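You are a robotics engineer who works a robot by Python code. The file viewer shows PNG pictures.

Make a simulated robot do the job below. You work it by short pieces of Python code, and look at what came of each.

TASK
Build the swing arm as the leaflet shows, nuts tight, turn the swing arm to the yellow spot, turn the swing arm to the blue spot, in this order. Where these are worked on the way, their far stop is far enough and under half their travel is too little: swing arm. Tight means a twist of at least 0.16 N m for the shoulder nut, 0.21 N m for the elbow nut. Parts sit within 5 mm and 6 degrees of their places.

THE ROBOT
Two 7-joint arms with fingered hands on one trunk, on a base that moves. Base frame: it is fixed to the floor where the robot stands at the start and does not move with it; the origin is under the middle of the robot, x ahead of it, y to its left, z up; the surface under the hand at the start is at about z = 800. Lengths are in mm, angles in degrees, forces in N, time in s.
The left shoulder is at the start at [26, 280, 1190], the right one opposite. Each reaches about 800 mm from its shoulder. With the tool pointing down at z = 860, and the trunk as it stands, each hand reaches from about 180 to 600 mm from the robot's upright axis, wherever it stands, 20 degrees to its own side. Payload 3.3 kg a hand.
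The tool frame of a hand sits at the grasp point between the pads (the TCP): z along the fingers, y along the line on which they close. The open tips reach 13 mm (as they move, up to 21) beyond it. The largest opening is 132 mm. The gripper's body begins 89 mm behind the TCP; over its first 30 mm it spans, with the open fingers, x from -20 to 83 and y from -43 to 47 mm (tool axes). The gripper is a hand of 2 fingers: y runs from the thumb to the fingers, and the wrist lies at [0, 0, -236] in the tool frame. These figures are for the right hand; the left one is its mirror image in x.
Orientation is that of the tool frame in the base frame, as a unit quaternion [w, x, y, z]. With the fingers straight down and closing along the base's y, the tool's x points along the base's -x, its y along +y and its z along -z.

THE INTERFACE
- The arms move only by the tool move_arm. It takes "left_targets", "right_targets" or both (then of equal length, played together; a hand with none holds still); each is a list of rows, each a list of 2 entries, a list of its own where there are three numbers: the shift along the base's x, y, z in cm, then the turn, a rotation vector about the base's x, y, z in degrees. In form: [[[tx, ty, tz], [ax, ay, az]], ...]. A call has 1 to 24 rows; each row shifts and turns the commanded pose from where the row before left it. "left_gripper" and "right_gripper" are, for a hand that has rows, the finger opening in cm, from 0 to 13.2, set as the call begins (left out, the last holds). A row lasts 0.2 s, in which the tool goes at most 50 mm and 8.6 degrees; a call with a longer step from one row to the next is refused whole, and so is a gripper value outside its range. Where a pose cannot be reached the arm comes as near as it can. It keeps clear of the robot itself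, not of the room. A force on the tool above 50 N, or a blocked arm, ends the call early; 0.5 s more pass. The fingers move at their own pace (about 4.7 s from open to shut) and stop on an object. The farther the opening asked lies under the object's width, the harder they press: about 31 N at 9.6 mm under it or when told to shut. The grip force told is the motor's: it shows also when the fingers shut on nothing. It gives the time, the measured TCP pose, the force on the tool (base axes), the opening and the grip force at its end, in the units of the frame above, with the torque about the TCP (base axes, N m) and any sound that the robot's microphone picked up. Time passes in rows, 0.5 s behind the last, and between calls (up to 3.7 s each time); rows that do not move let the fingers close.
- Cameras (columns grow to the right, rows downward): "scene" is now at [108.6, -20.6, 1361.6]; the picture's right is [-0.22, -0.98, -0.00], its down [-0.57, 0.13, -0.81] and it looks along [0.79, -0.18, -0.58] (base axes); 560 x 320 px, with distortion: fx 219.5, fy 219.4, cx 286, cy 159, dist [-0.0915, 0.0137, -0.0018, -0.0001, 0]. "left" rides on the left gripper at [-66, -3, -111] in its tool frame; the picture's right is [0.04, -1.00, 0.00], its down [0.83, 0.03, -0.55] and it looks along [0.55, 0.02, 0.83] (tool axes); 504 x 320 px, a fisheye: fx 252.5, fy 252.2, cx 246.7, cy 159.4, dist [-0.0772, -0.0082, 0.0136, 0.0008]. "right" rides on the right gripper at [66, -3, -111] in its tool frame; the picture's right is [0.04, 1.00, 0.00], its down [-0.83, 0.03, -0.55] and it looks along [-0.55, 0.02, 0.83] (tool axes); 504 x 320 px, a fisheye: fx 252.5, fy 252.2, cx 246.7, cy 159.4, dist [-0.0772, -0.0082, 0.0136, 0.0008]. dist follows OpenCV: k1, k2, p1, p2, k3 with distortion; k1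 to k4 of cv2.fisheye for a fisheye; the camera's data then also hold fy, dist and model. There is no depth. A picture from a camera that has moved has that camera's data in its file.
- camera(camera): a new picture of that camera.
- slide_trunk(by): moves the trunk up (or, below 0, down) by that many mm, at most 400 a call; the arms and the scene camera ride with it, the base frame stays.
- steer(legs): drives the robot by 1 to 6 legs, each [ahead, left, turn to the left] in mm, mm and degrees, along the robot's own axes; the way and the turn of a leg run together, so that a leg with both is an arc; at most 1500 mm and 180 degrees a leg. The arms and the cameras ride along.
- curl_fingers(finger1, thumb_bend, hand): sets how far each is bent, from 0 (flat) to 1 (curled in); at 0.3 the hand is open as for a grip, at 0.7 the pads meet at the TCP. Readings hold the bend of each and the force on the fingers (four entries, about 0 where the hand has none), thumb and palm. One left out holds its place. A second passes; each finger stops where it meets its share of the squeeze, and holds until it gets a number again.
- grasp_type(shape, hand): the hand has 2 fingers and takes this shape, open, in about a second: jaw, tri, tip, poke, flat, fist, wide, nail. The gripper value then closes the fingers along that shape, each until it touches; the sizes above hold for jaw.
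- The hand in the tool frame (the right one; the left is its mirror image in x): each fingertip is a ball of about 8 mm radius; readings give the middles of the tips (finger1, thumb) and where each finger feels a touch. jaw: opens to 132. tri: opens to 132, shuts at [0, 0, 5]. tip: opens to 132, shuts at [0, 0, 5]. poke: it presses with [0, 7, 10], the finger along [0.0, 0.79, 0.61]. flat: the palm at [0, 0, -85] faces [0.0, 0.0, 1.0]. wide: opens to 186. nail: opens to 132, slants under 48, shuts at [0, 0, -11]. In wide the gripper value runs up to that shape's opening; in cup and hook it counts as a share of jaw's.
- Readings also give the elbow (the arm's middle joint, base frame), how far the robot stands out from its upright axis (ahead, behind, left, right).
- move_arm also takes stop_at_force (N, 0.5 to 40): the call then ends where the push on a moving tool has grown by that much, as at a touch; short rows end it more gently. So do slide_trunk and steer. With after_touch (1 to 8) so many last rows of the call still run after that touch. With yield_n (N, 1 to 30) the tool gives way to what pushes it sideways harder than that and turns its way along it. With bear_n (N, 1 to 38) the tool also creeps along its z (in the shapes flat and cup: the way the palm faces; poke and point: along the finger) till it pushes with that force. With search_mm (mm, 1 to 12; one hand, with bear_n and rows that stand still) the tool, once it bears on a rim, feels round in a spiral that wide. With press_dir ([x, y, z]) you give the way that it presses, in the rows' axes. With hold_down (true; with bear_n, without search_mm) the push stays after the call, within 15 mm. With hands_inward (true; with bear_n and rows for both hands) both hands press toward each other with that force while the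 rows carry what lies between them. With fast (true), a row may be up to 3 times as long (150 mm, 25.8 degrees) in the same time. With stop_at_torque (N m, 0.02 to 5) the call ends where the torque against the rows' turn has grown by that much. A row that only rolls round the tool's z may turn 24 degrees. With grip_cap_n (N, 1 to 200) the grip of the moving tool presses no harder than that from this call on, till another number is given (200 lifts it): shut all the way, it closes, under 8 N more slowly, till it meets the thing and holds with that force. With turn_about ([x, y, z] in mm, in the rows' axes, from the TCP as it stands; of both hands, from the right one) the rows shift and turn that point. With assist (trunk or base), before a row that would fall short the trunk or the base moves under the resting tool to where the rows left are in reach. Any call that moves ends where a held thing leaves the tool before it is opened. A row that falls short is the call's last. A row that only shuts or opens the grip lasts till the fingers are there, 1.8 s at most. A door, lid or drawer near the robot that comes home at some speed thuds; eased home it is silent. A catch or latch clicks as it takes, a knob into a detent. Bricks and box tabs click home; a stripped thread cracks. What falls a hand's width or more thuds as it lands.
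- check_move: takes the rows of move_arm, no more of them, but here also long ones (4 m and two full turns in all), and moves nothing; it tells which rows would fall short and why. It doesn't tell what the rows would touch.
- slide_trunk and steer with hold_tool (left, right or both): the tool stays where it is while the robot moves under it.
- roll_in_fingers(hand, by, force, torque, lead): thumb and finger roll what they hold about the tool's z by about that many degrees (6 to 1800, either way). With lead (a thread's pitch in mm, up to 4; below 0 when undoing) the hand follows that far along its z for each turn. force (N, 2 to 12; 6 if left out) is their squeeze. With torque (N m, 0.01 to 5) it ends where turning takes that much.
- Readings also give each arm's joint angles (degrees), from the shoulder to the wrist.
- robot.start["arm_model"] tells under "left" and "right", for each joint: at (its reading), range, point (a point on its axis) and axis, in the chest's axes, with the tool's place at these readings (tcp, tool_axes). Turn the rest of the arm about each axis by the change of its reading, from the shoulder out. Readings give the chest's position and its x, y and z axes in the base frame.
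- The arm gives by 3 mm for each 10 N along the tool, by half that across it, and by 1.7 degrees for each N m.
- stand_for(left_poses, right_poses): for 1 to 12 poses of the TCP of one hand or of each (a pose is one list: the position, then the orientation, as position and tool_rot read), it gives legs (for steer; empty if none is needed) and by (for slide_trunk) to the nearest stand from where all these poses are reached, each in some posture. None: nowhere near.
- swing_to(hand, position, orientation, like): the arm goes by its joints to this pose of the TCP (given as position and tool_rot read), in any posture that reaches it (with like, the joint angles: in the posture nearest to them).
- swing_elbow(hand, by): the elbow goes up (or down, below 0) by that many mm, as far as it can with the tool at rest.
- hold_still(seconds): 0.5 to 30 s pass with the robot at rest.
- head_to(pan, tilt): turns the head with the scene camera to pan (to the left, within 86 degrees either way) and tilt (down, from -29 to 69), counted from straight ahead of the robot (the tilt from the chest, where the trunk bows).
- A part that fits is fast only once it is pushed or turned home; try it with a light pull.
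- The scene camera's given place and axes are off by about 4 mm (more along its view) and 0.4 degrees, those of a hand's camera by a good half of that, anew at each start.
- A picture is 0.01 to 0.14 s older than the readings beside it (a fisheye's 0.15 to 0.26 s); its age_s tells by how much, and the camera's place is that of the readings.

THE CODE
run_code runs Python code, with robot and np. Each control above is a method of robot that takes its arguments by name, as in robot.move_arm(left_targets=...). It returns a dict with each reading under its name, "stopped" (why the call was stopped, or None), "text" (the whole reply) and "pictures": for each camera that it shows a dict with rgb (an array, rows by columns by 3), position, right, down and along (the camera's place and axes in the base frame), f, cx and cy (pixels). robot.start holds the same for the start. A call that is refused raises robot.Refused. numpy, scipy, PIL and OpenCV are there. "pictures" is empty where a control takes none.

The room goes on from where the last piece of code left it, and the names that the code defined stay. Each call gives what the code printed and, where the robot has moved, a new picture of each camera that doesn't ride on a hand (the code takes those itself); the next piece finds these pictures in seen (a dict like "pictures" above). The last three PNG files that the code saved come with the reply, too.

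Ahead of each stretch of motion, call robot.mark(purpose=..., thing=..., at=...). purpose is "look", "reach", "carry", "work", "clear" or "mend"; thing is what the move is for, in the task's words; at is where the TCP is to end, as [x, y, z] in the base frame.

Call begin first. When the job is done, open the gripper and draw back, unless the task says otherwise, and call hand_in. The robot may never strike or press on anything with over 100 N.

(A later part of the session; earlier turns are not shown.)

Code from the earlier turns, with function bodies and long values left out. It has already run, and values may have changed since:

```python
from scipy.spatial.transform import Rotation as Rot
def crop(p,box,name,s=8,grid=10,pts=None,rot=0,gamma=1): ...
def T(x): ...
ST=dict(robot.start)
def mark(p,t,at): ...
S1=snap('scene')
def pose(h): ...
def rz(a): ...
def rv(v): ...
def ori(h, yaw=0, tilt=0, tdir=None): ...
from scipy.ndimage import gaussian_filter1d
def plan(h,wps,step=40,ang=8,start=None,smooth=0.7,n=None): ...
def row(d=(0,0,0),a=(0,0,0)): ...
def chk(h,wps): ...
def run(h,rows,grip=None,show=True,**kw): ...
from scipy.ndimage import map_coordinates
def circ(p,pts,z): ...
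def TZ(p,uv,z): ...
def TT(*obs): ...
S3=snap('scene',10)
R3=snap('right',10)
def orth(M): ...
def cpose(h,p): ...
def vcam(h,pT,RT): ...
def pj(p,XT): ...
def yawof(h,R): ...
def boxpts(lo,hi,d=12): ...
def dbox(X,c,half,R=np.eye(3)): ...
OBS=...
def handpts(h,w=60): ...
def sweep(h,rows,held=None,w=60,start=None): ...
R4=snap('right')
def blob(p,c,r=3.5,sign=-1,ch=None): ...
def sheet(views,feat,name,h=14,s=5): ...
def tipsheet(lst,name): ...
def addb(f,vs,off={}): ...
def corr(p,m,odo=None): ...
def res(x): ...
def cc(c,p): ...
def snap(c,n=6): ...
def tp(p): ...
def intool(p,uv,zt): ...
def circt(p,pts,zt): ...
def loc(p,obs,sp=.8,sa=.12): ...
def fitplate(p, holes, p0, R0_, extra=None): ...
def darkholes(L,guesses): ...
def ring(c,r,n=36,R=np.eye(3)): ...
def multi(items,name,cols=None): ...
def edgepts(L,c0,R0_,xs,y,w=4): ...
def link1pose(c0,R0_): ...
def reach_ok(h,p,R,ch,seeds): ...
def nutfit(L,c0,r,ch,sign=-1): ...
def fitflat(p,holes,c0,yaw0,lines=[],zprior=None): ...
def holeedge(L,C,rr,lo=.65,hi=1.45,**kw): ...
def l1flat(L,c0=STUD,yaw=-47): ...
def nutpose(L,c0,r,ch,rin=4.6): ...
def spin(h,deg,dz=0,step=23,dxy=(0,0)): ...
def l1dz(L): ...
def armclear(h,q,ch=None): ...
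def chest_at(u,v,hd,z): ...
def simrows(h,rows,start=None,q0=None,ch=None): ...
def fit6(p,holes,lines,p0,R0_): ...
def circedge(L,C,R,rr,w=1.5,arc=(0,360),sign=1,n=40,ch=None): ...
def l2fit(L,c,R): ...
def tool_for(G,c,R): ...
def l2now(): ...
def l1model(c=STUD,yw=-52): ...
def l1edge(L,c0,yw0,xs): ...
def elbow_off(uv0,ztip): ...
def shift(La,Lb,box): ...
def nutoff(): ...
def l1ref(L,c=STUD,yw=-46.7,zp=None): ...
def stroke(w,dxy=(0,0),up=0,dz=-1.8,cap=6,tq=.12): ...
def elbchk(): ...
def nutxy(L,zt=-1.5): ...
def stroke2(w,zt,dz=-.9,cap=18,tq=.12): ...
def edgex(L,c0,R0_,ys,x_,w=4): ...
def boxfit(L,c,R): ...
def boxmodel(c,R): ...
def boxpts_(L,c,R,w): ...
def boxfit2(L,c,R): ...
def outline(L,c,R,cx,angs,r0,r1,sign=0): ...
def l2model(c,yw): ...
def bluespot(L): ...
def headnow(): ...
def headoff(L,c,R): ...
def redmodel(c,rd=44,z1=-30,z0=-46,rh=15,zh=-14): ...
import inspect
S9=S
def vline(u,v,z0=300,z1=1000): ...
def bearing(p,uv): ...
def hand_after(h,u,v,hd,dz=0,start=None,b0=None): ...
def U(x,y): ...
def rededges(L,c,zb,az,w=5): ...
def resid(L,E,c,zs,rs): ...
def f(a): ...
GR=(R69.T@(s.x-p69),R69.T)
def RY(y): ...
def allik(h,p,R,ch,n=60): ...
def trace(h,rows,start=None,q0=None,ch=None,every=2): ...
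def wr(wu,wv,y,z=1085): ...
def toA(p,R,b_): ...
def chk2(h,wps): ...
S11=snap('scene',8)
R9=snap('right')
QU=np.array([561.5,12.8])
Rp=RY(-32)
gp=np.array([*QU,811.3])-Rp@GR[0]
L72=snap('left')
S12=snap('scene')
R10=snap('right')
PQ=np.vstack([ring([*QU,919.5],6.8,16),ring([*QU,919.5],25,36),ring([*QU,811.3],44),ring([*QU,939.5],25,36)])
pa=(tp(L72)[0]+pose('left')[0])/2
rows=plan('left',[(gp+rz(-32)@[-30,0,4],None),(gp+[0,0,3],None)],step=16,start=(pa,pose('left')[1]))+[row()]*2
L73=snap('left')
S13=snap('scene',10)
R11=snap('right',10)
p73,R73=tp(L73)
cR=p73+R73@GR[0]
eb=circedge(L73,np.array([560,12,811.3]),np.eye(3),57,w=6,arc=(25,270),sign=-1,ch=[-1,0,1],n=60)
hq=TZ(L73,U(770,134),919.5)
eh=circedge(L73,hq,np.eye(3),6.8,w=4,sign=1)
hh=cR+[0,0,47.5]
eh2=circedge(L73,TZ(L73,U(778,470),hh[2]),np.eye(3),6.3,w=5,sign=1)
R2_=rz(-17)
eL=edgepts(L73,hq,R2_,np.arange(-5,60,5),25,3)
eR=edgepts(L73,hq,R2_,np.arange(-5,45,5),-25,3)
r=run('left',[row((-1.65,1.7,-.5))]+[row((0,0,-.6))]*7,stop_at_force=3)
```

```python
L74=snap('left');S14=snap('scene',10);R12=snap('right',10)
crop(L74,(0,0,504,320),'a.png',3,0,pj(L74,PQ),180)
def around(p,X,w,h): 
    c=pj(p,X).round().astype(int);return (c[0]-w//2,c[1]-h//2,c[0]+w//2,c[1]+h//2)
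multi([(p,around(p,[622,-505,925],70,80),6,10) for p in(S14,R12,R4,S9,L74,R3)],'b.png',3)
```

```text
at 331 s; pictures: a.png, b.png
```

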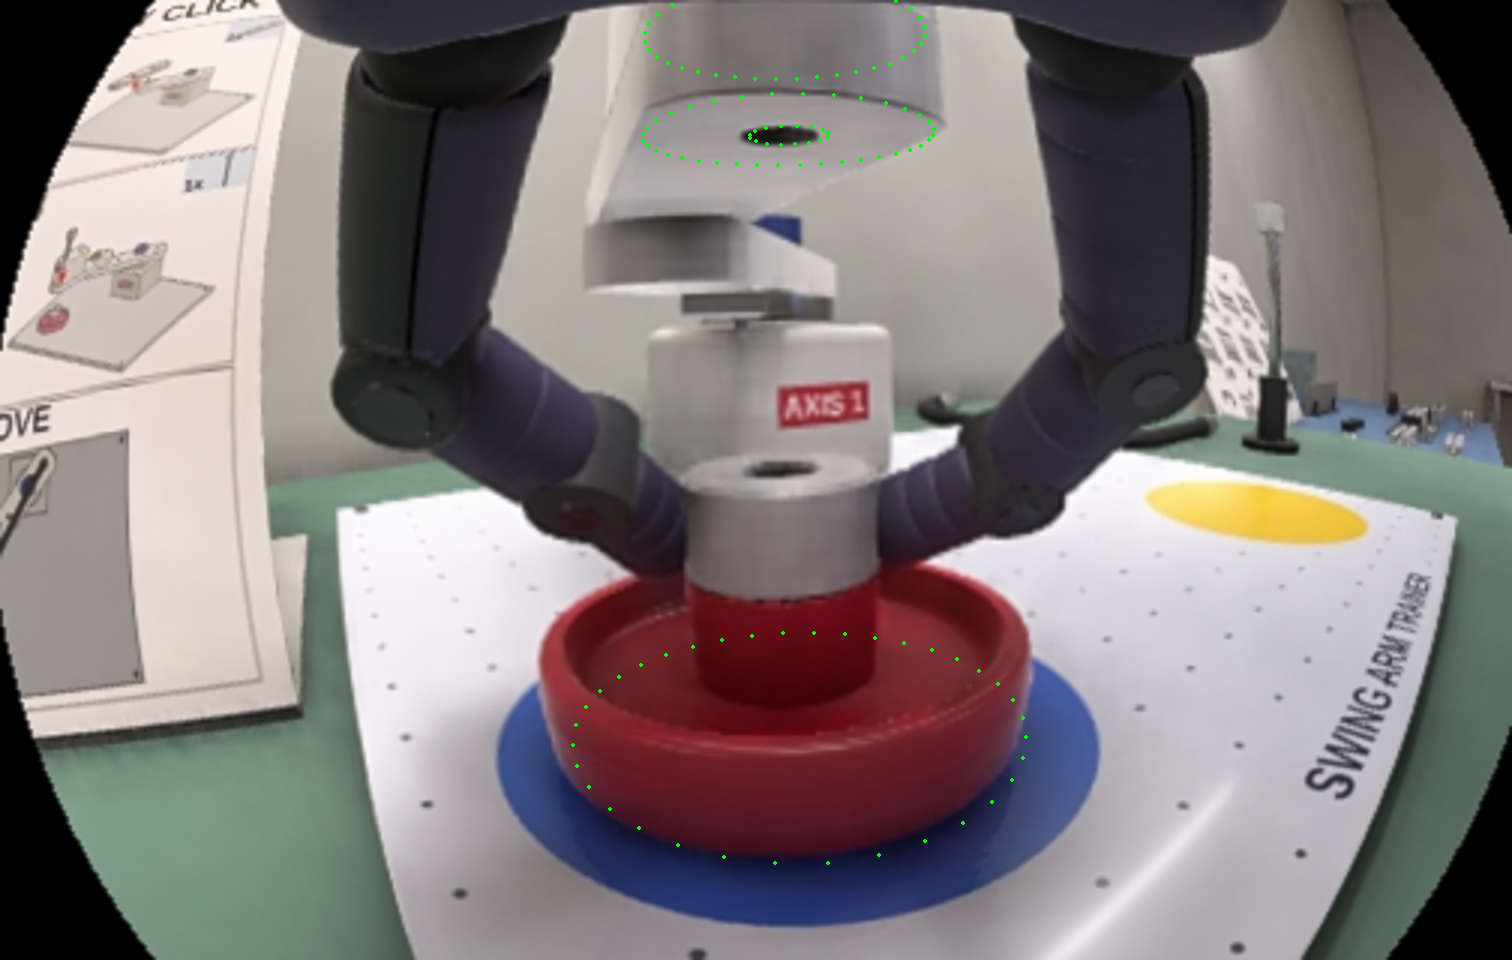

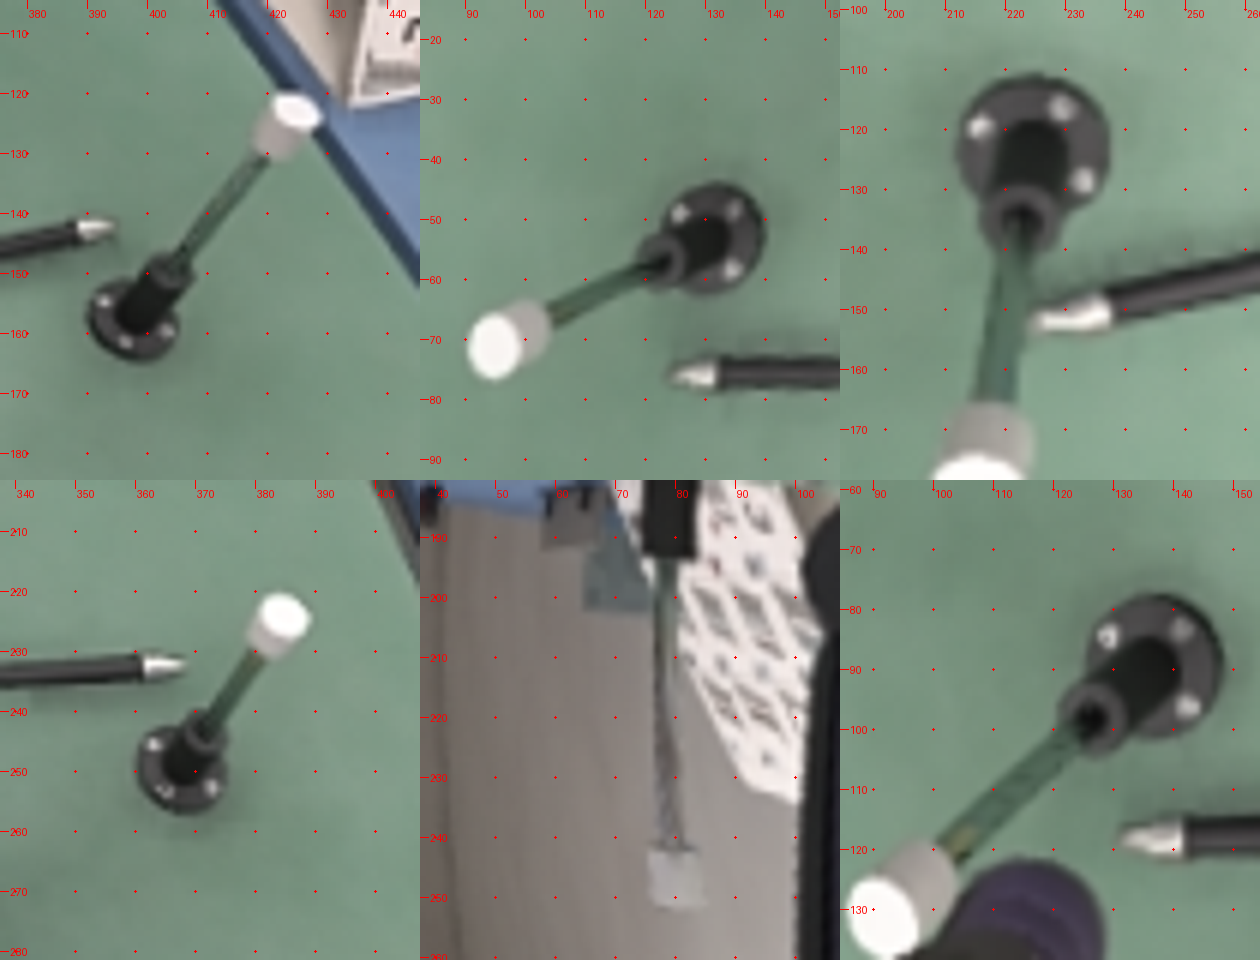

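```python
ob=[(S14,(424.8,123)),(R12,(94.7,71.2)),(S9,(385,224.2)),(R3,(91.7,131))]
ob=[(p,blob(p,c,7,1)) for p,c in ob];print([c for p,c in ob])
KN,e=TT(*ob,(L74,(80.6,251.6)));print('knob top',KN,e)
HT,e=TT((S14,(403.8,149.6)),(R12,(122.4,57)),(R4,(222.4,135.5)),(S9,(371.6,243.6)),(L74,(78.7,193.4)),(R3,(126.5,98.6)));print('holder top',HT,e)
print('base',TT((S14,(397.6,157.7)),(R12,(131.5,53)),(R4,(224.7,123.2)),(S9,(367.8,249.6)),(R3,(137,89.5))))
print('knob underside',TT((L74,(79.6,242)),(S14,(421.7,128.3))))
for p,c in ob: print(circ(p,circedge(p,TZ(p,c,KN[2]),np.eye(3),11,w=4,sign=-1),KN[2]))
print('long tip',TT((S14,(395,142.2)),(R12,(123.7,75.8)),(R4,(224,152)),(S9,(368.5,232.3)),(R3,(130.7,118.2))))
print('long collar',TT((S14,(388.5,143.1)),(R12,(131.8,75.8)),(R4,(237.4,150.4)),(S9,(361.2,232.5)),(R3,(141.7,118.2))))
multi([(p,around(p,[790,-430,810],130,110),4,10) for p in(S14,R12,R4,S9,S3,R3)],'b.png',3)
```

```text
[array([424.89, 123.14]), array([94.96, 71.29]), array([384.87, 224.22]), array([ 93.59, 132.97])]
knob top [ 644.14 -525.18 1002.87] [[-0.4, -0.2], [0.3, 0.6], [-0.3, -0.1], [-1.5, -1.2], [-0.2, 0.0]]
holder top [ 645.04 -527.43  857.89] [[0.1, 0.2], [0.2, 0.8], [0.3, -0.3], [0.3, 0.1], [-0.3, 0.1], [0.1, -0.1]]
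base (array([ 643.15, -525.3 ,  807.24]), [[0.1, 0.3], [-0.5, 0.6], [0.6, -0.0], [-0.1, 0.2], [-0.2, 0.1]])
knob underside (array([ 644.19, -528.93,  978.45]), [[-0.4, -0.2], [-0.2, -0.3]])
[ 643.07 -526.43   11.39]
[ 642.85 -526.43   12.16]
[ 644.32 -526.31   12.36]
[ 644.39 -525.99   11.74]
long tip (array([ 709.67, -547.09,  812.73]), [[0.0, -0.1], [0.0, 0.2], [0.1, 0.1], [0.2, 0.3], [0.3, -0.1]])
long collar (array([ 707.95, -515.38,  819.24]), [[0.2, -0.2], [0.4, 0.2], [-0.0, -0.3], [0.3, 0.2], [0.2, 0.2]])
at 331 s; pictures: b.png
```

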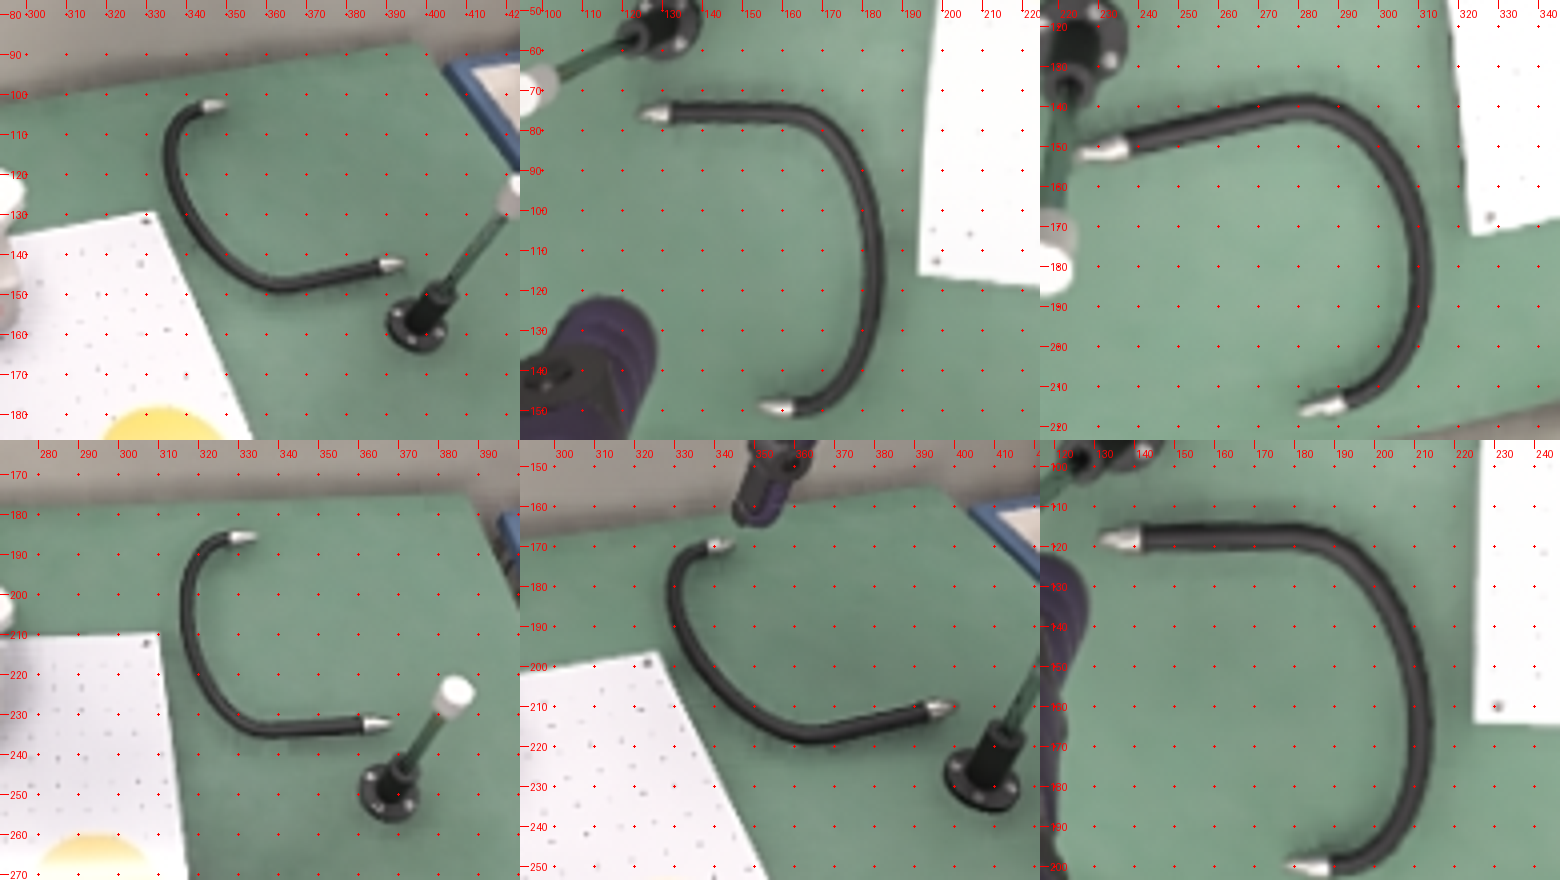

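```python
KN=np.array([643.8,-526.2,1003]);OBS['rod']=(np.array([644,-526,902.]),np.array([14,14,102.]),np.eye(3))
Rq=ori('right',50)
mark('reach','quill',KN+[0,0,-7])
rows=plan('right',[(KN+[0,15,110],Rq),(KN+[0,0,35],Rq)],smooth=1.0)
q=simrows('right',rows);t_=robot.check_move(right_targets=rows)['text'];print(t_)
print(chk2('right',[(KN+[0,15,110],Rq),(KN+[0,0,-7],Rq),(KN+[0,0,70],Rq),((620,-350,1220),Rq),((562,13,1230),Rq),((562,13,1025),Rq)]))
if t_.startswith('every'): r=run('right',rows+[row()],grip=50)
```

```text
q end [ 121.   60. -146.   79.  -64.   20.  -28.] max err 0.0 arm clear 585
every row is in reach
right fingertips at the last pose, as now bent (base frame): [[450.0, -608.0, 1035.0], [536.0, -728.0, 1035.0]]
every row is in reach
t 334.5 stopped: None
   left_touch : [[-0.2, 17.4, 3.9], [0.1, -16.5, 3.4]]
   right joints allow a turn about the tool's z of : [210.0, -140.0]
   left T [559.5  16.  853.5] F [-0.   0.5  0.7] M [ 0.07 -0.07  0.04] w 29.3 g 30.9 j [ 15  18 -78  96  19 -47 -61]
   right T [ 642.4 -526.4 1040.9] F [ 0.   0.2 -0.7] M [0.   0.   0.02] w 49.9 g 0.1 j [ 117   64 -136   80  -72   15  -31]
at 334 s; pictures: scene
```

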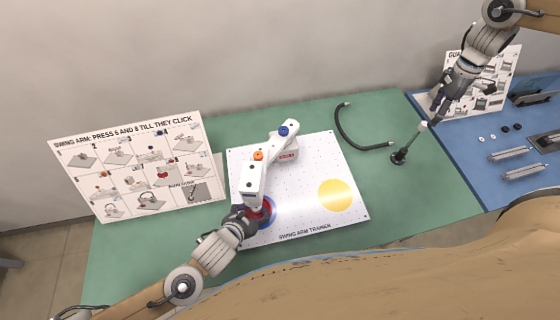

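```python
R13=snap('right');print(tp(R13));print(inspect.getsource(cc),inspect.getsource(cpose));print(ST['right_fingertips'])
ek=circedge(R13,KN,np.eye(3),12,w=6,sign=-1);print(circ(R13,ek,1003))
pt,Rt=tp(R13)
crop(R13,(120,40,380,220),'a.png',5,10,np.vstack([ek,pj(R13,[pt+Rt@np.array(x) for x in ST['right_fingertips']])]))
```

```text
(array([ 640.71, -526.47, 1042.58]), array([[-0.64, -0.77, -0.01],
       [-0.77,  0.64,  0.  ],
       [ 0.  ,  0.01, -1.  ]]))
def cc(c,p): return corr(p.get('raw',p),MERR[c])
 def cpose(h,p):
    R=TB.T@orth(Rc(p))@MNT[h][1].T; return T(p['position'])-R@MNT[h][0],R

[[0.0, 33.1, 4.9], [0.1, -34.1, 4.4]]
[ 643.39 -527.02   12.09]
at 334 s; pictures: a.png
```

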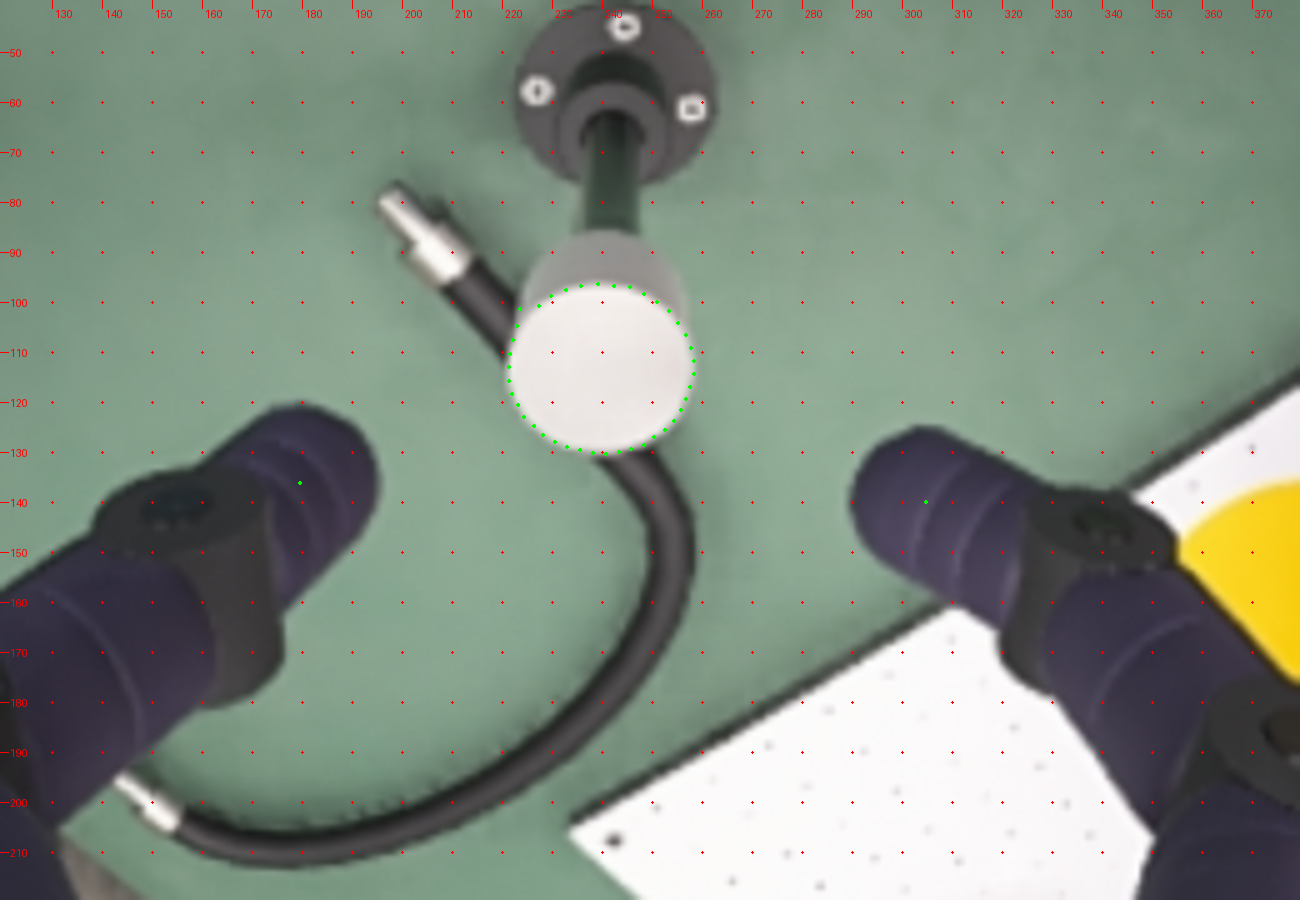

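```python
r=run('right',[row((1.5,-.3,-17)),row((.8,-.2,-16)),row((0,0,-12))]+[row()]*2)
R14=snap('right');pt,Rt=tp(R14);print(pt,Rt[:,2])
ek=circedge(R14,KN,np.eye(3),12,w=5,sign=-1);print(circ(R14,ek,1003),circt(R14,ek,-6.5))
crop(R14,(120,40,380,220),'a.png',5,10,np.vstack([ek,pj(R14,[pt+Rt@np.array(x) for x in ST['right_fingertips']])]))
```

```text
t 335.5 stopped: None
   left_mean force : [0.29, 0.02, 0.84]
   left_touch : [[-0.1, 17.7, 3.7], [0.0, -15.8, 4.2]]
   right_mean force : [0.35, 0.49, -0.17]
   right joints allow a turn about the tool's z of : [210.0, -140.0]
   left T [559.6  16.1 853.3] F [ 0.1 -0.5  0.1] M [ 0.02 -0.06  0.02] w 29.5 g 31.2 j [ 15  18 -78  97  19 -47 -61]
   right T [ 645.6 -525.1  997.1] F [ 0.5 -0.4 -0.9] M [ 0.    0.02 -0.01] w 49.9 g 0.1 j [ 105   64 -128   76  -67   12  -32]
[ 643.44 -525.2   997.84] [-0.  0. -1.]
[ 643.11 -525.68   11.96] [ 1.38 -0.04 11.82]
at 336 s; pictures: scene, a.png
```

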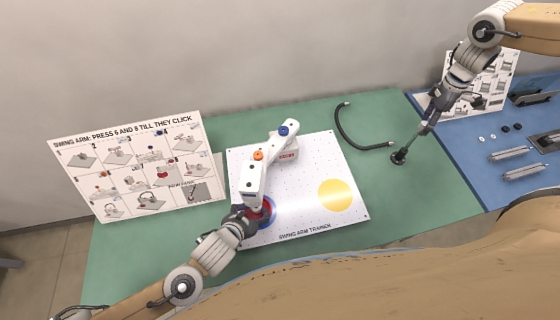

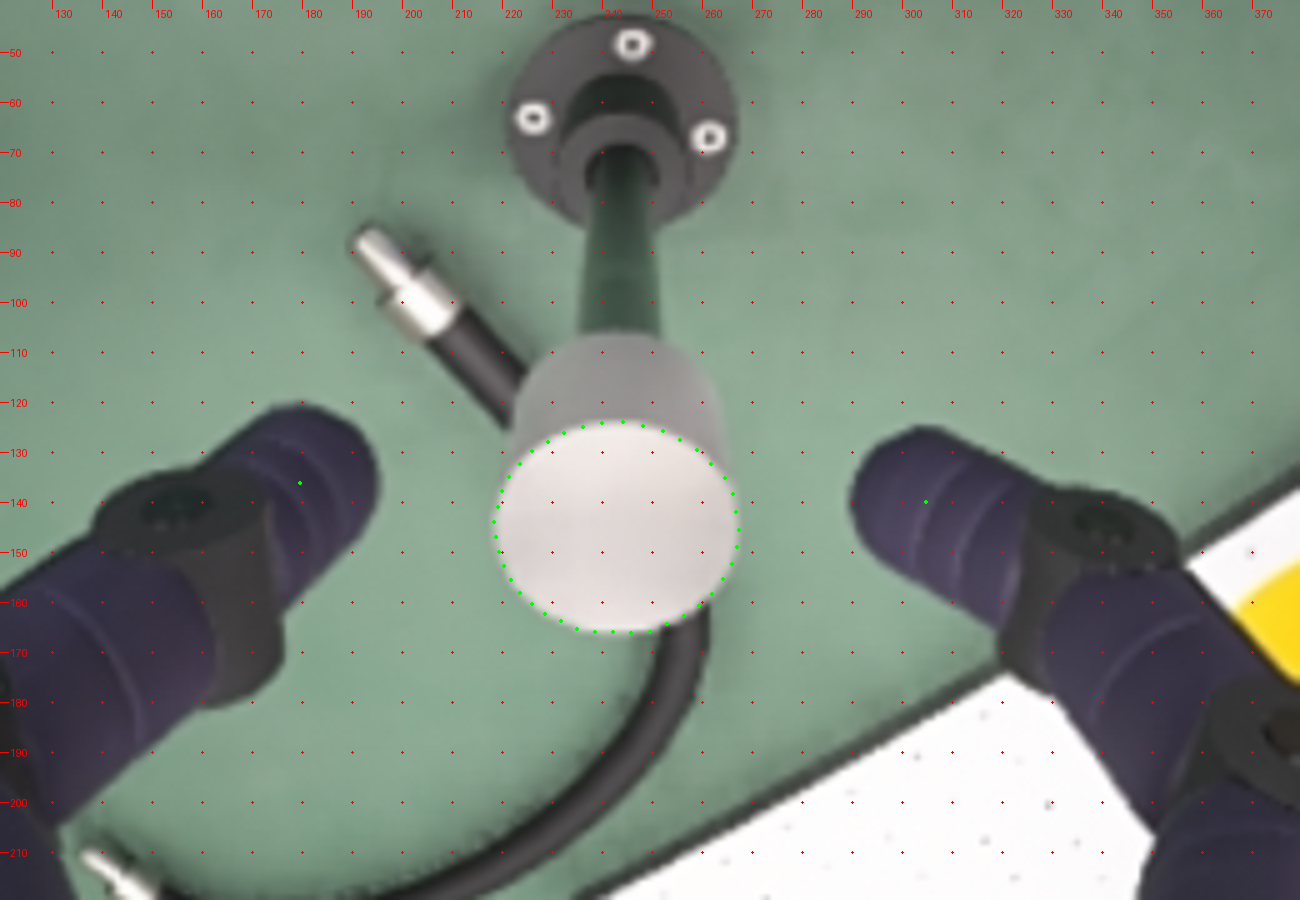

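```python
r=run('right',[row((-.3,-.4,-.5))]+[row()]*6,grip=0)
if 17<r['right_width']<26 and r['right_finger_force']>20:
    mark('carry','quill',[*QU,1028])
    r=run('right',[row((0,0,5))]+[row((0,0,12))]*2+[row((0,0,18))]*4+[row()]*2)
R15=snap('right');S15=snap('scene',10);L75=snap('left',10);pt,Rt=tp(R15);print(pt,Rt[:,2])
P=[pt+Rt@[0,0,z] for z in(160,180,200,220)]
multi([(R15,(200,40,290,170),6,10,pj(R15,P)),(S15,around(S15,pt-[0,0,110],80,100),7,10,pj(S15,P)),(L75,around(L75,pt-[0,0,110],50,100),7,10,pj(L75,P),180)],'a.png')
```

```text
t 338.3 stopped: None
   left_mean force : [0.11, 0.18, 0.06]
   left_touch : [[0.4, 16.8, 3.7], [0.4, -16.2, 4.6]]
   right_mean force : [-0.04, 0.0, 0.24]
   right_touch : [[0.0, 13.3, 4.4], [-0.7, -10.7, 4.4]]
   right joints allow a turn about the tool's z of : [210.0, -140.0]
   left T [559.6  15.9 853.2] F [ 0.7  0.3 -0.3] M [ 0.02 -0.07  0.01] w 29.5 g 30.8 j [ 15  18 -78  96  19 -47 -61]
   right T [ 644.5 -526.5  994.5] F [0.2 0.4 0.4] M [0.04 0.   0.01] w 20.7 g 31.3 j [ 105   64 -128   76  -67   12  -32]
t 340.3 stopped: None
   left_mean force : [0.26, -0.07, 0.52]
   left_touch : [[0.3, 16.6, 3.2], [0.1, -17.2, 4.4]]
   right_mean force : [-0.23, -0.72, 0.14]
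   right_touch : [[-0.2, 12.3, 4.0], [0.1, -10.7, 4.4]]
   right joints allow a turn about the tool's z of : [200.0, -140.0]
   left T [559.6  15.9 853.2] F [-0.2 -0.8 -0.2] M [ 0.03 -0.04 -0.01] w 29.5 g 31.3 j [ 15  18 -78  96  19 -47 -61]
   right T [ 642.3 -525.9 1095.2] F [-0.3 -0.5 -1. ] M [-0.02 -0.   -0.03] w 20.7 g 31.2 j [ 121   64 -126   77  -85   14  -35]
[ 641.71 -525.75 1093.98] [-0.  0. -1.]
at 340 s; pictures: scene, a.png
```

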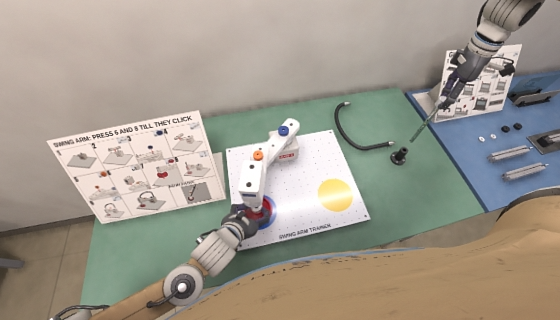

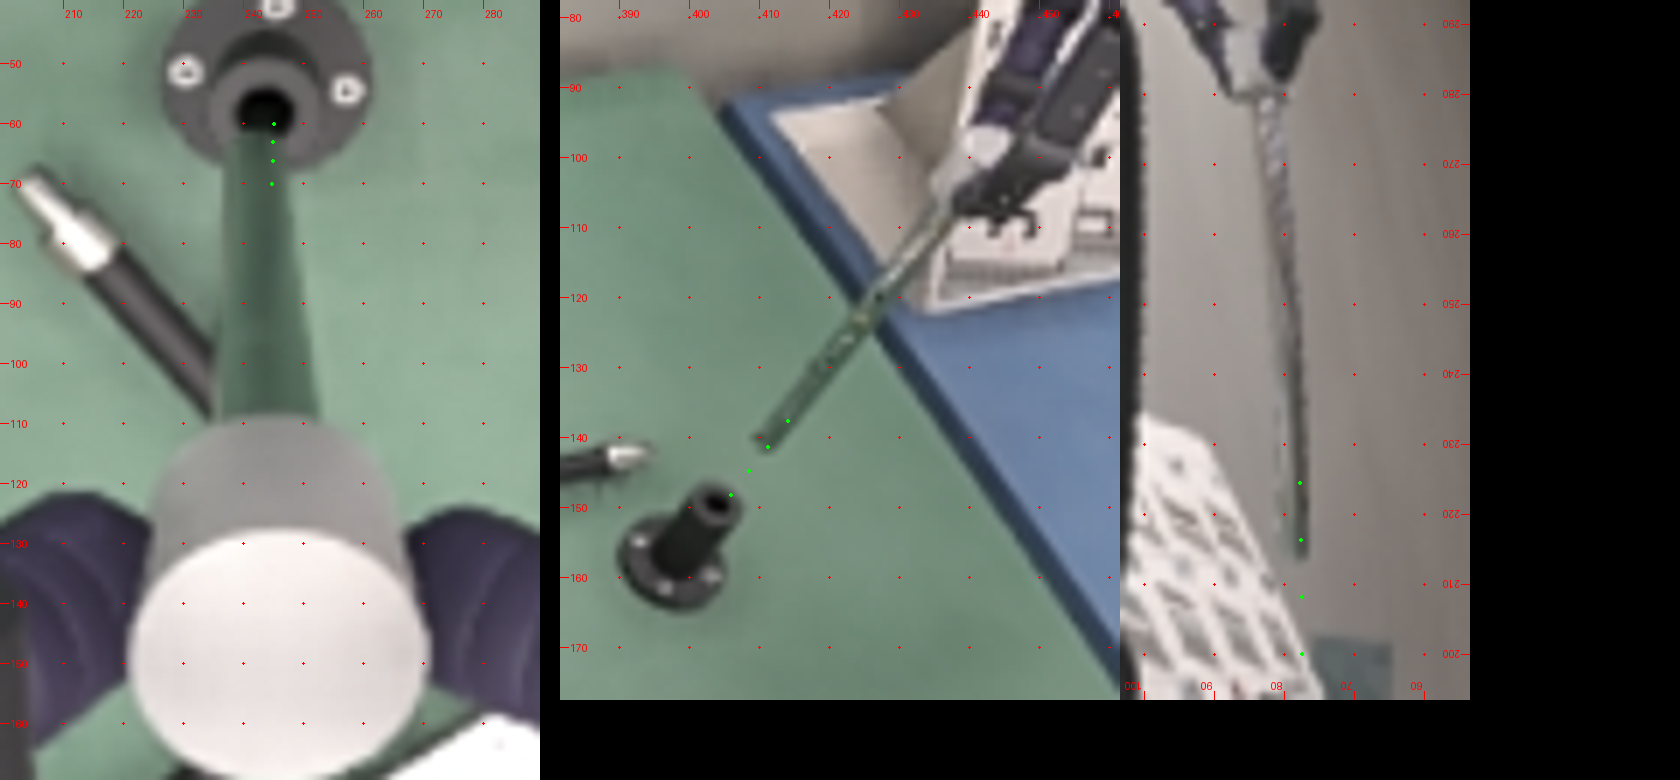

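```python
def rodfit(Rp_,Lr=185,tip0=(0,-3.6),rr=6,zs=np.arange(50,181,6),show=None,w=3.5):
    pt,Rt=tp(Rp_);g_=Rp_['rgb'].astype(float).mean(2)
    ek=circedge(Rp_,pt+Rt@[0,1,-7],Rt,12,w=4,sign=-1);k=circt(Rp_,ek,-7)
    k3=np.array([k[0],k[1],-7]);t3=np.array([*tip0,Lr]);E=[];C=[]
    for z in zs:
        c=k3+(t3-k3)*(z+7)/(Lr+7);ys=[]
        for sg in(-1,1):
            ts=np.linspace(-w,w,71);uv=pj(Rp_,[pt+Rt@(c+[0,sg*(rr+t),0]) for t in ts]);d=gaussian_filter1d(np.gradient(map_coordinates(g_,[uv[:,1],uv[:,0]],order=1)),6);i=np.argmax(d);ys.append(c[1]+sg*(rr+ts[i]));E.append(uv[i])
        C.append((z,np.mean(ys),ys[1]-ys[0]))
    C=np.array(C);ok=abs(C[:,2]-np.median(C[:,2]))<.7
    co=np.polyfit([-7]*6+list(C[ok,0]),[k[1]]*6+list(C[ok,1]),1);ty=np.polyval(co,Lr)
    print('knob',k,'dia',np.median(C[:,2]),'tip y',ty,'n',ok.sum());return k3,ty,np.array(E)
k3,ty,E_=rodfit(R15,zs=np.arange(50,150,5))
print('tip edge',intool(R15,(242,61.3),185))
print(TT((S15,(410.6,141.3)),(L75,(78.5,213.8))),pt+Rt@[0,ty,185])
```

```text
knob [-0.52  1.51 12.13] dia 11.3 tip y -3.5633432927738733 n 10
tip edge [  5.2   -3.72 185.  ]
(array([ 645.25, -528.95,  907.49]), [[0.0, 0.0], [0.0, 0.0]]) [ 643.94 -527.73  908.97]
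at 340 s; pictures: none, as the robot has not moved
```

```python
TIP=np.array([-.8,-3.6,185]);KB=np.array([-.5,1.5,-7])
def align(a,b):
    a=a/np.linalg.norm(a);b=np.array(b,float);v=np.cross(a,b);return Rot.from_rotvec(v/max(np.linalg.norm(v),1e-9)*np.arcsin(np.linalg.norm(v))).as_matrix()
Rq=ori('right',55);Rq=align(Rq@(TIP-KB),[0,0,-1])@Rq
QU=np.array([562.3,12.2]);gq=np.array([*QU,1024])-Rq@TIP
rows=plan('right',[((615,-330,1185),None),(gq+[5,-70,22],Rq),(gq+[0,-5,14],Rq),(gq,Rq)],smooth=.8)+[row()]*2
heldQ=np.linspace(KB,TIP,20);sweep('right',rows,heldQ,24)
t_=robot.check_move(right_targets=rows)['text'];print(t_)
if t_.startswith('every'): r=run('right',rows)
```

```text
17 rows {('hand', 'rod'): (93, 0), ('held', 'rod'): (19, 0), ('held', 'head'): (14, 14), ('held', 'link2'): (74, 14), ('held', 'link1'): (116, 14)}
every row is in reach
right fingertips at the last pose, as now bent (base frame): [[539.0, -115.0, 1206.0], [561.0, -141.0, 1206.0]]
t 344.5 stopped: None
   left_mean force : [-0.07, -0.07, -0.15]
   left_touch : [[-0.5, 16.2, 4.4], [0.3, -15.9, 4.3]]
   right_mean force : [0.02, 0.2, -0.52]
   right_touch : [[0.9, 13.6, 3.5], [0.4, -11.6, 4.4]]
   right joints allow a turn about the tool's z of : [130.0, -200.0]
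   left T [559.5  16.5 853.6] F [ 0.7  0.2 -0.5] M [ 0.04 -0.05  0.  ] w 29.5 g 31.0 j [ 15  18 -78  96  19 -47 -61]
   right T [ 566.4   11.8 1212. ] F [ 0.2  0.6 -0.4] M [0.02 0.03 0.  ] w 20.7 g 31.1 j [ 132   -9 -108   86  -66   44   48]
at 344 s; pictures: scene
```

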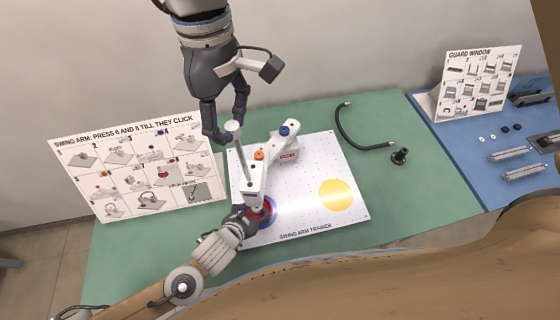

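```python
R16=snap('right',8);S16=snap('scene',10);pt,Rt=tp(R16);print(pt+Rt@TIP,Rt@(TIP-KB)/192)
P=np.vstack([ring(pt+Rt@TIP,6,12),ring([*QU,1009.5],6.8,12)])
multi([(R16,(205,25,285,110),10,10,pj(R16,P)),(S16,around(S16,[*QU,1080],70,85),10,10,pj(S16,P))],'a.png')
crop(R16,(0,0,504,320),'b.png',2,0)
```

```text
[ 566.54   12.68 1026.58] [ 0. -0. -1.]
at 344 s; pictures: a.png, b.png
```

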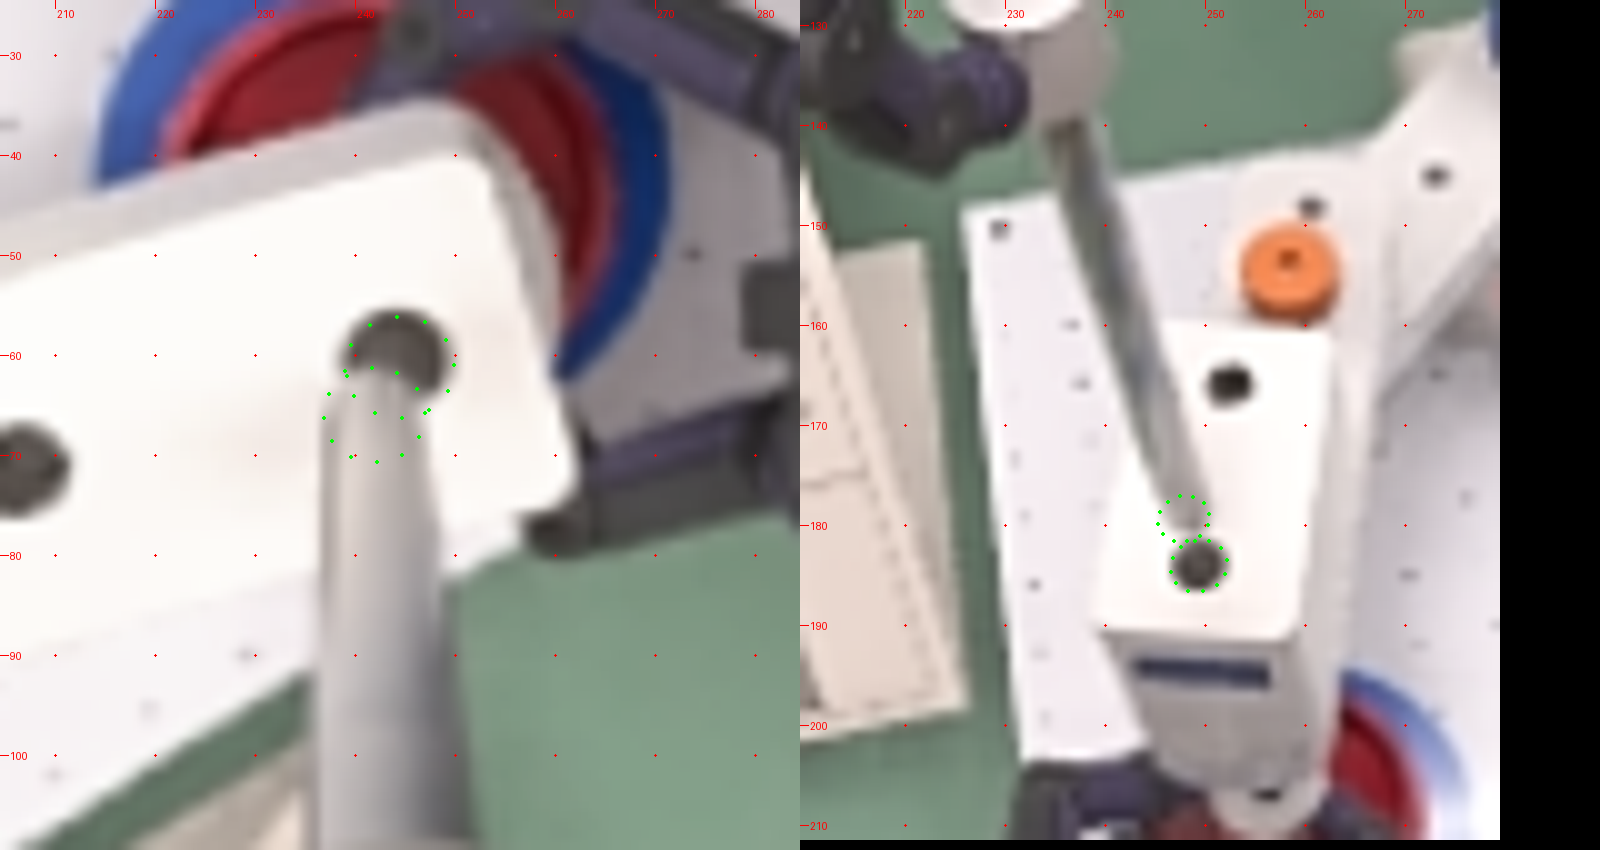

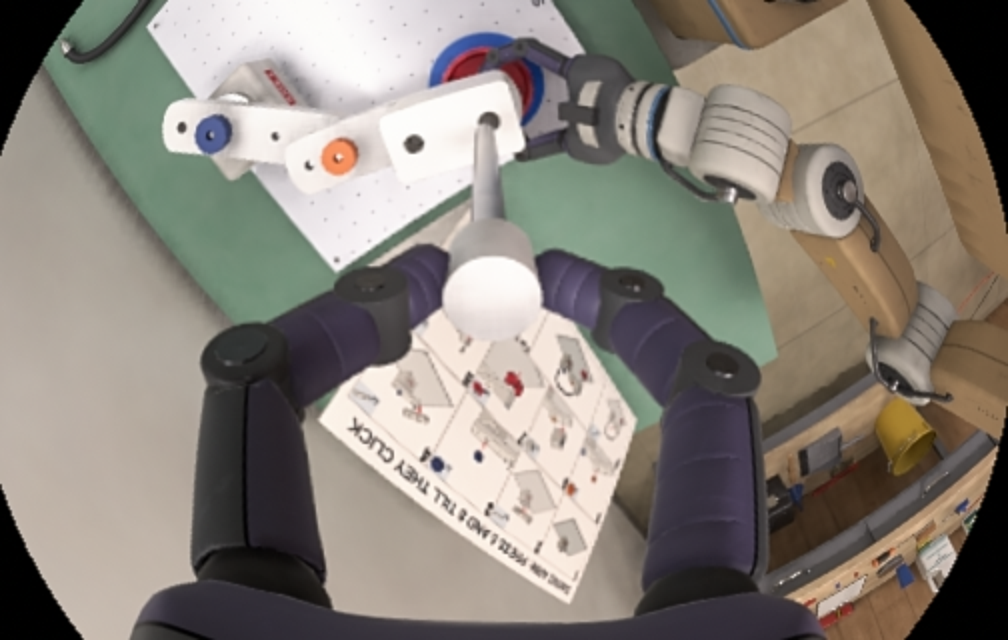

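```python
def quilloff(Rp_):
    pt,Rt=tp(Rp_);eh=circedge(Rp_,np.array([*QU,1009.5]),rz(55),6.8,w=3.5,arc=(100,270),sign=1,n=24);h=circ(Rp_,eh,1009.5)
    er=np.vstack([circedge(Rp_,np.array([*QU,829]),rz(55),44,w=6,arc=a_,sign=-1,ch=[1,0,-1],n=14) for a_ in((75,140),(205,255))]);rd=circ(Rp_,er,829)
    eb=np.vstack([circedge(Rp_,np.array([*QU,811.5]),rz(55),58,w=6,arc=a_,sign=1,ch=[1,0,0],n=14) for a_ in((60,125),(205,260))]);bl=circ(Rp_,eb,811.5)
    print('hole',h,'red',rd,'blue',bl,'tip',pt+Rt@TIP);return h[:2]-(pt+Rt@TIP)[:2],np.vstack([eh,er,eb])
d,E_=quilloff(R16)
r=run('right',[row((d[0]*.7,d[1]*.7,-7)),row((d[0]*.3,d[1]*.3,-6.5))]+[row()]*3)
R17=snap('right',8);S17=snap('scene',10);pt,Rt=tp(R17);d,E_=quilloff(R17);print(d)
P=np.vstack([ring(pt+Rt@TIP,6,12)])
multi([(R17,(205,5,285,90),10,10,np.vstack([E_,pj(R17,P)])),(S17,around(S17,[*QU,1010],42,42),20,10)],'a.png')
```

```text
hole [562.01  10.85   6.57] red [561.9   12.33  45.19] blue [561.29  10.13  58.02] tip [ 566.54   12.68 1026.58]
t 345.5 stopped: None
   left_mean force : [-0.05, -0.19, -0.21]
   left_touch : [[-0.7, 16.9, 4.0], [0.7, -15.3, 3.8]]
   right_mean force : [0.15, 0.13, -0.64]
   right_touch : [[-0.1, 12.6, 4.7], [0.0, -12.0, 3.6]]
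   right joints allow a turn about the tool's z of : [130.0, -210.0]
   left T [559.4  16.6 853.5] F [ 0.7 -0.1 -0.3] M [ 0.06 -0.03 -0.02] w 29.5 g 30.4 j [ 15  18 -78  96  19 -47 -61]
   right T [ 561.8   10.  1198.7] F [-0.1 -0.2  0. ] M [-0.02 -0.01 -0.03] w 20.7 g 31.1 j [ 131   -8 -107   89  -66   41   50]
hole [560.89  11.56   6.59] red [561.68  14.3   44.99] blue [561.67  12.22  58.12] tip [ 560.12   10.24 1013.38]
[0.77 1.32]
at 346 s; pictures: scene, a.png
```

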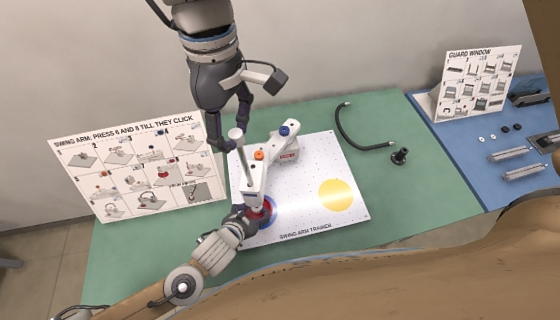

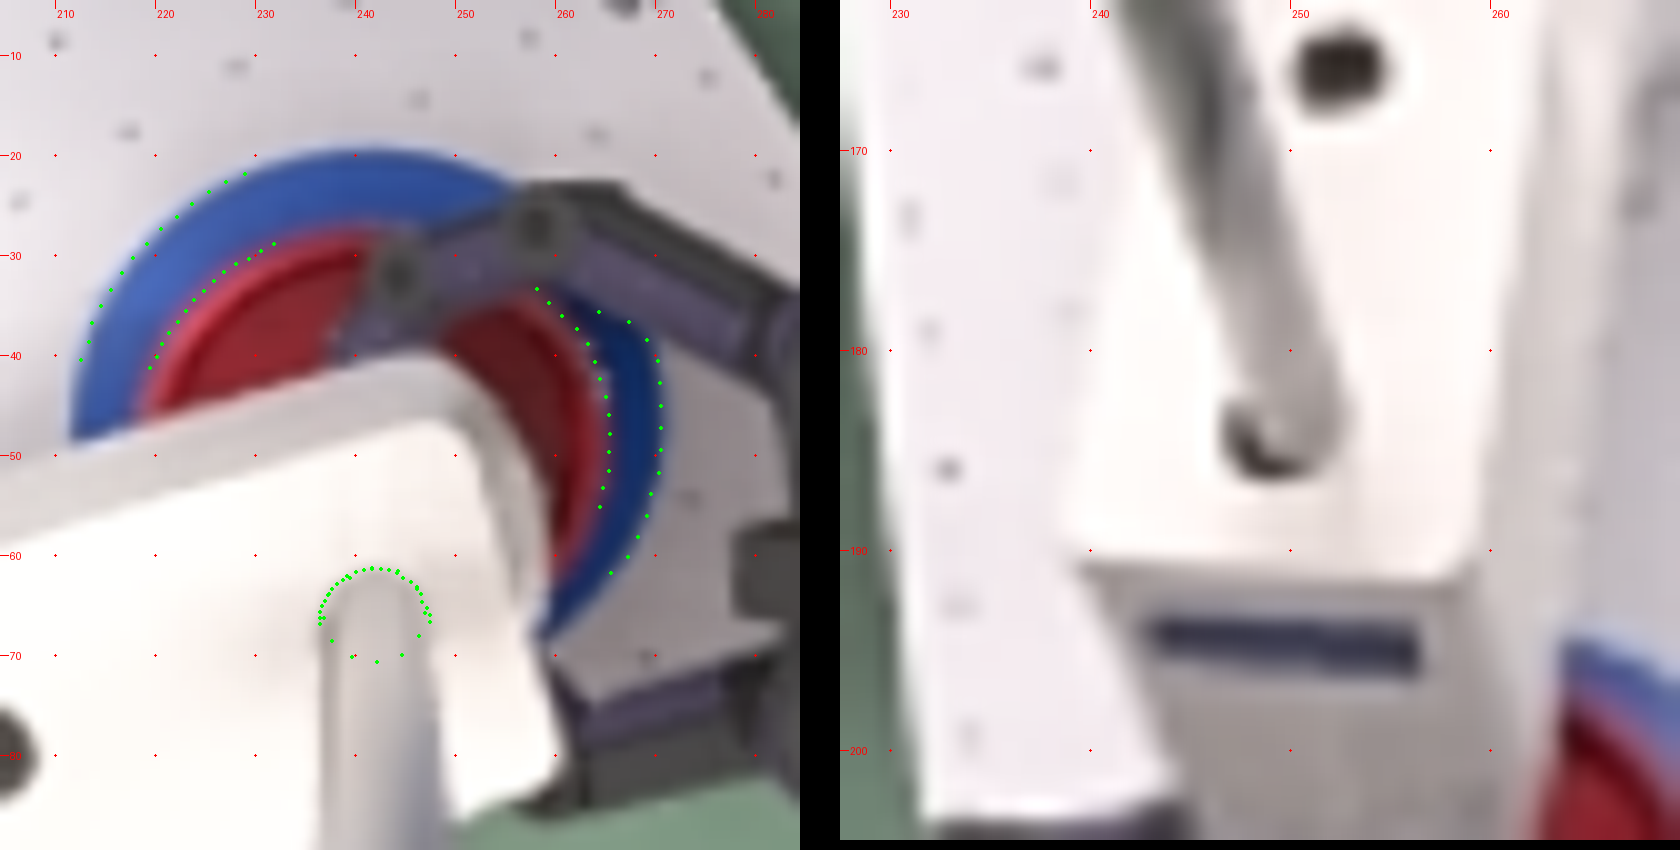

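```python
r=run('right',[row((1.1,1.7,-2.4))]+[row()]*3)
R18=snap('right',8);S18=snap('scene',12);pt,Rt=tp(R18);print(pt+Rt@TIP)
multi([(R18,(222,45,262,85),20,10),(S18,around(S17,[*QU,1010],42,42),20,10)],'a.png')
```

```text
t 346.4 stopped: None
   left_mean force : [0.13, -0.43, -0.18]
   left_touch : [[-0.6, 17.6, 4.6], [0.9, -16.0, 4.2]]
   right_mean force : [0.25, -0.08, -0.81]
   right_touch : [[0.2, 12.6, 3.8], [0.1, -11.0, 3.5]]
   right joints allow a turn about the tool's z of : [130.0, -200.0]
   left T [559.5  16.5 853.6] F [-0.2 -0.6  0.3] M [-0.02 -0.03 -0.02] w 29.5 g 31.4 j [ 15  18 -78  96  19 -47 -61]
   right T [ 562.1   11.5 1195. ] F [ 0.3 -0.5  0.5] M [ 0.02 -0.03  0.01] w 20.7 g 30.4 j [ 130   -8 -108   89  -65   41   50]
[ 560.54   11.09 1010.15]
at 346 s; pictures: scene, a.png
```

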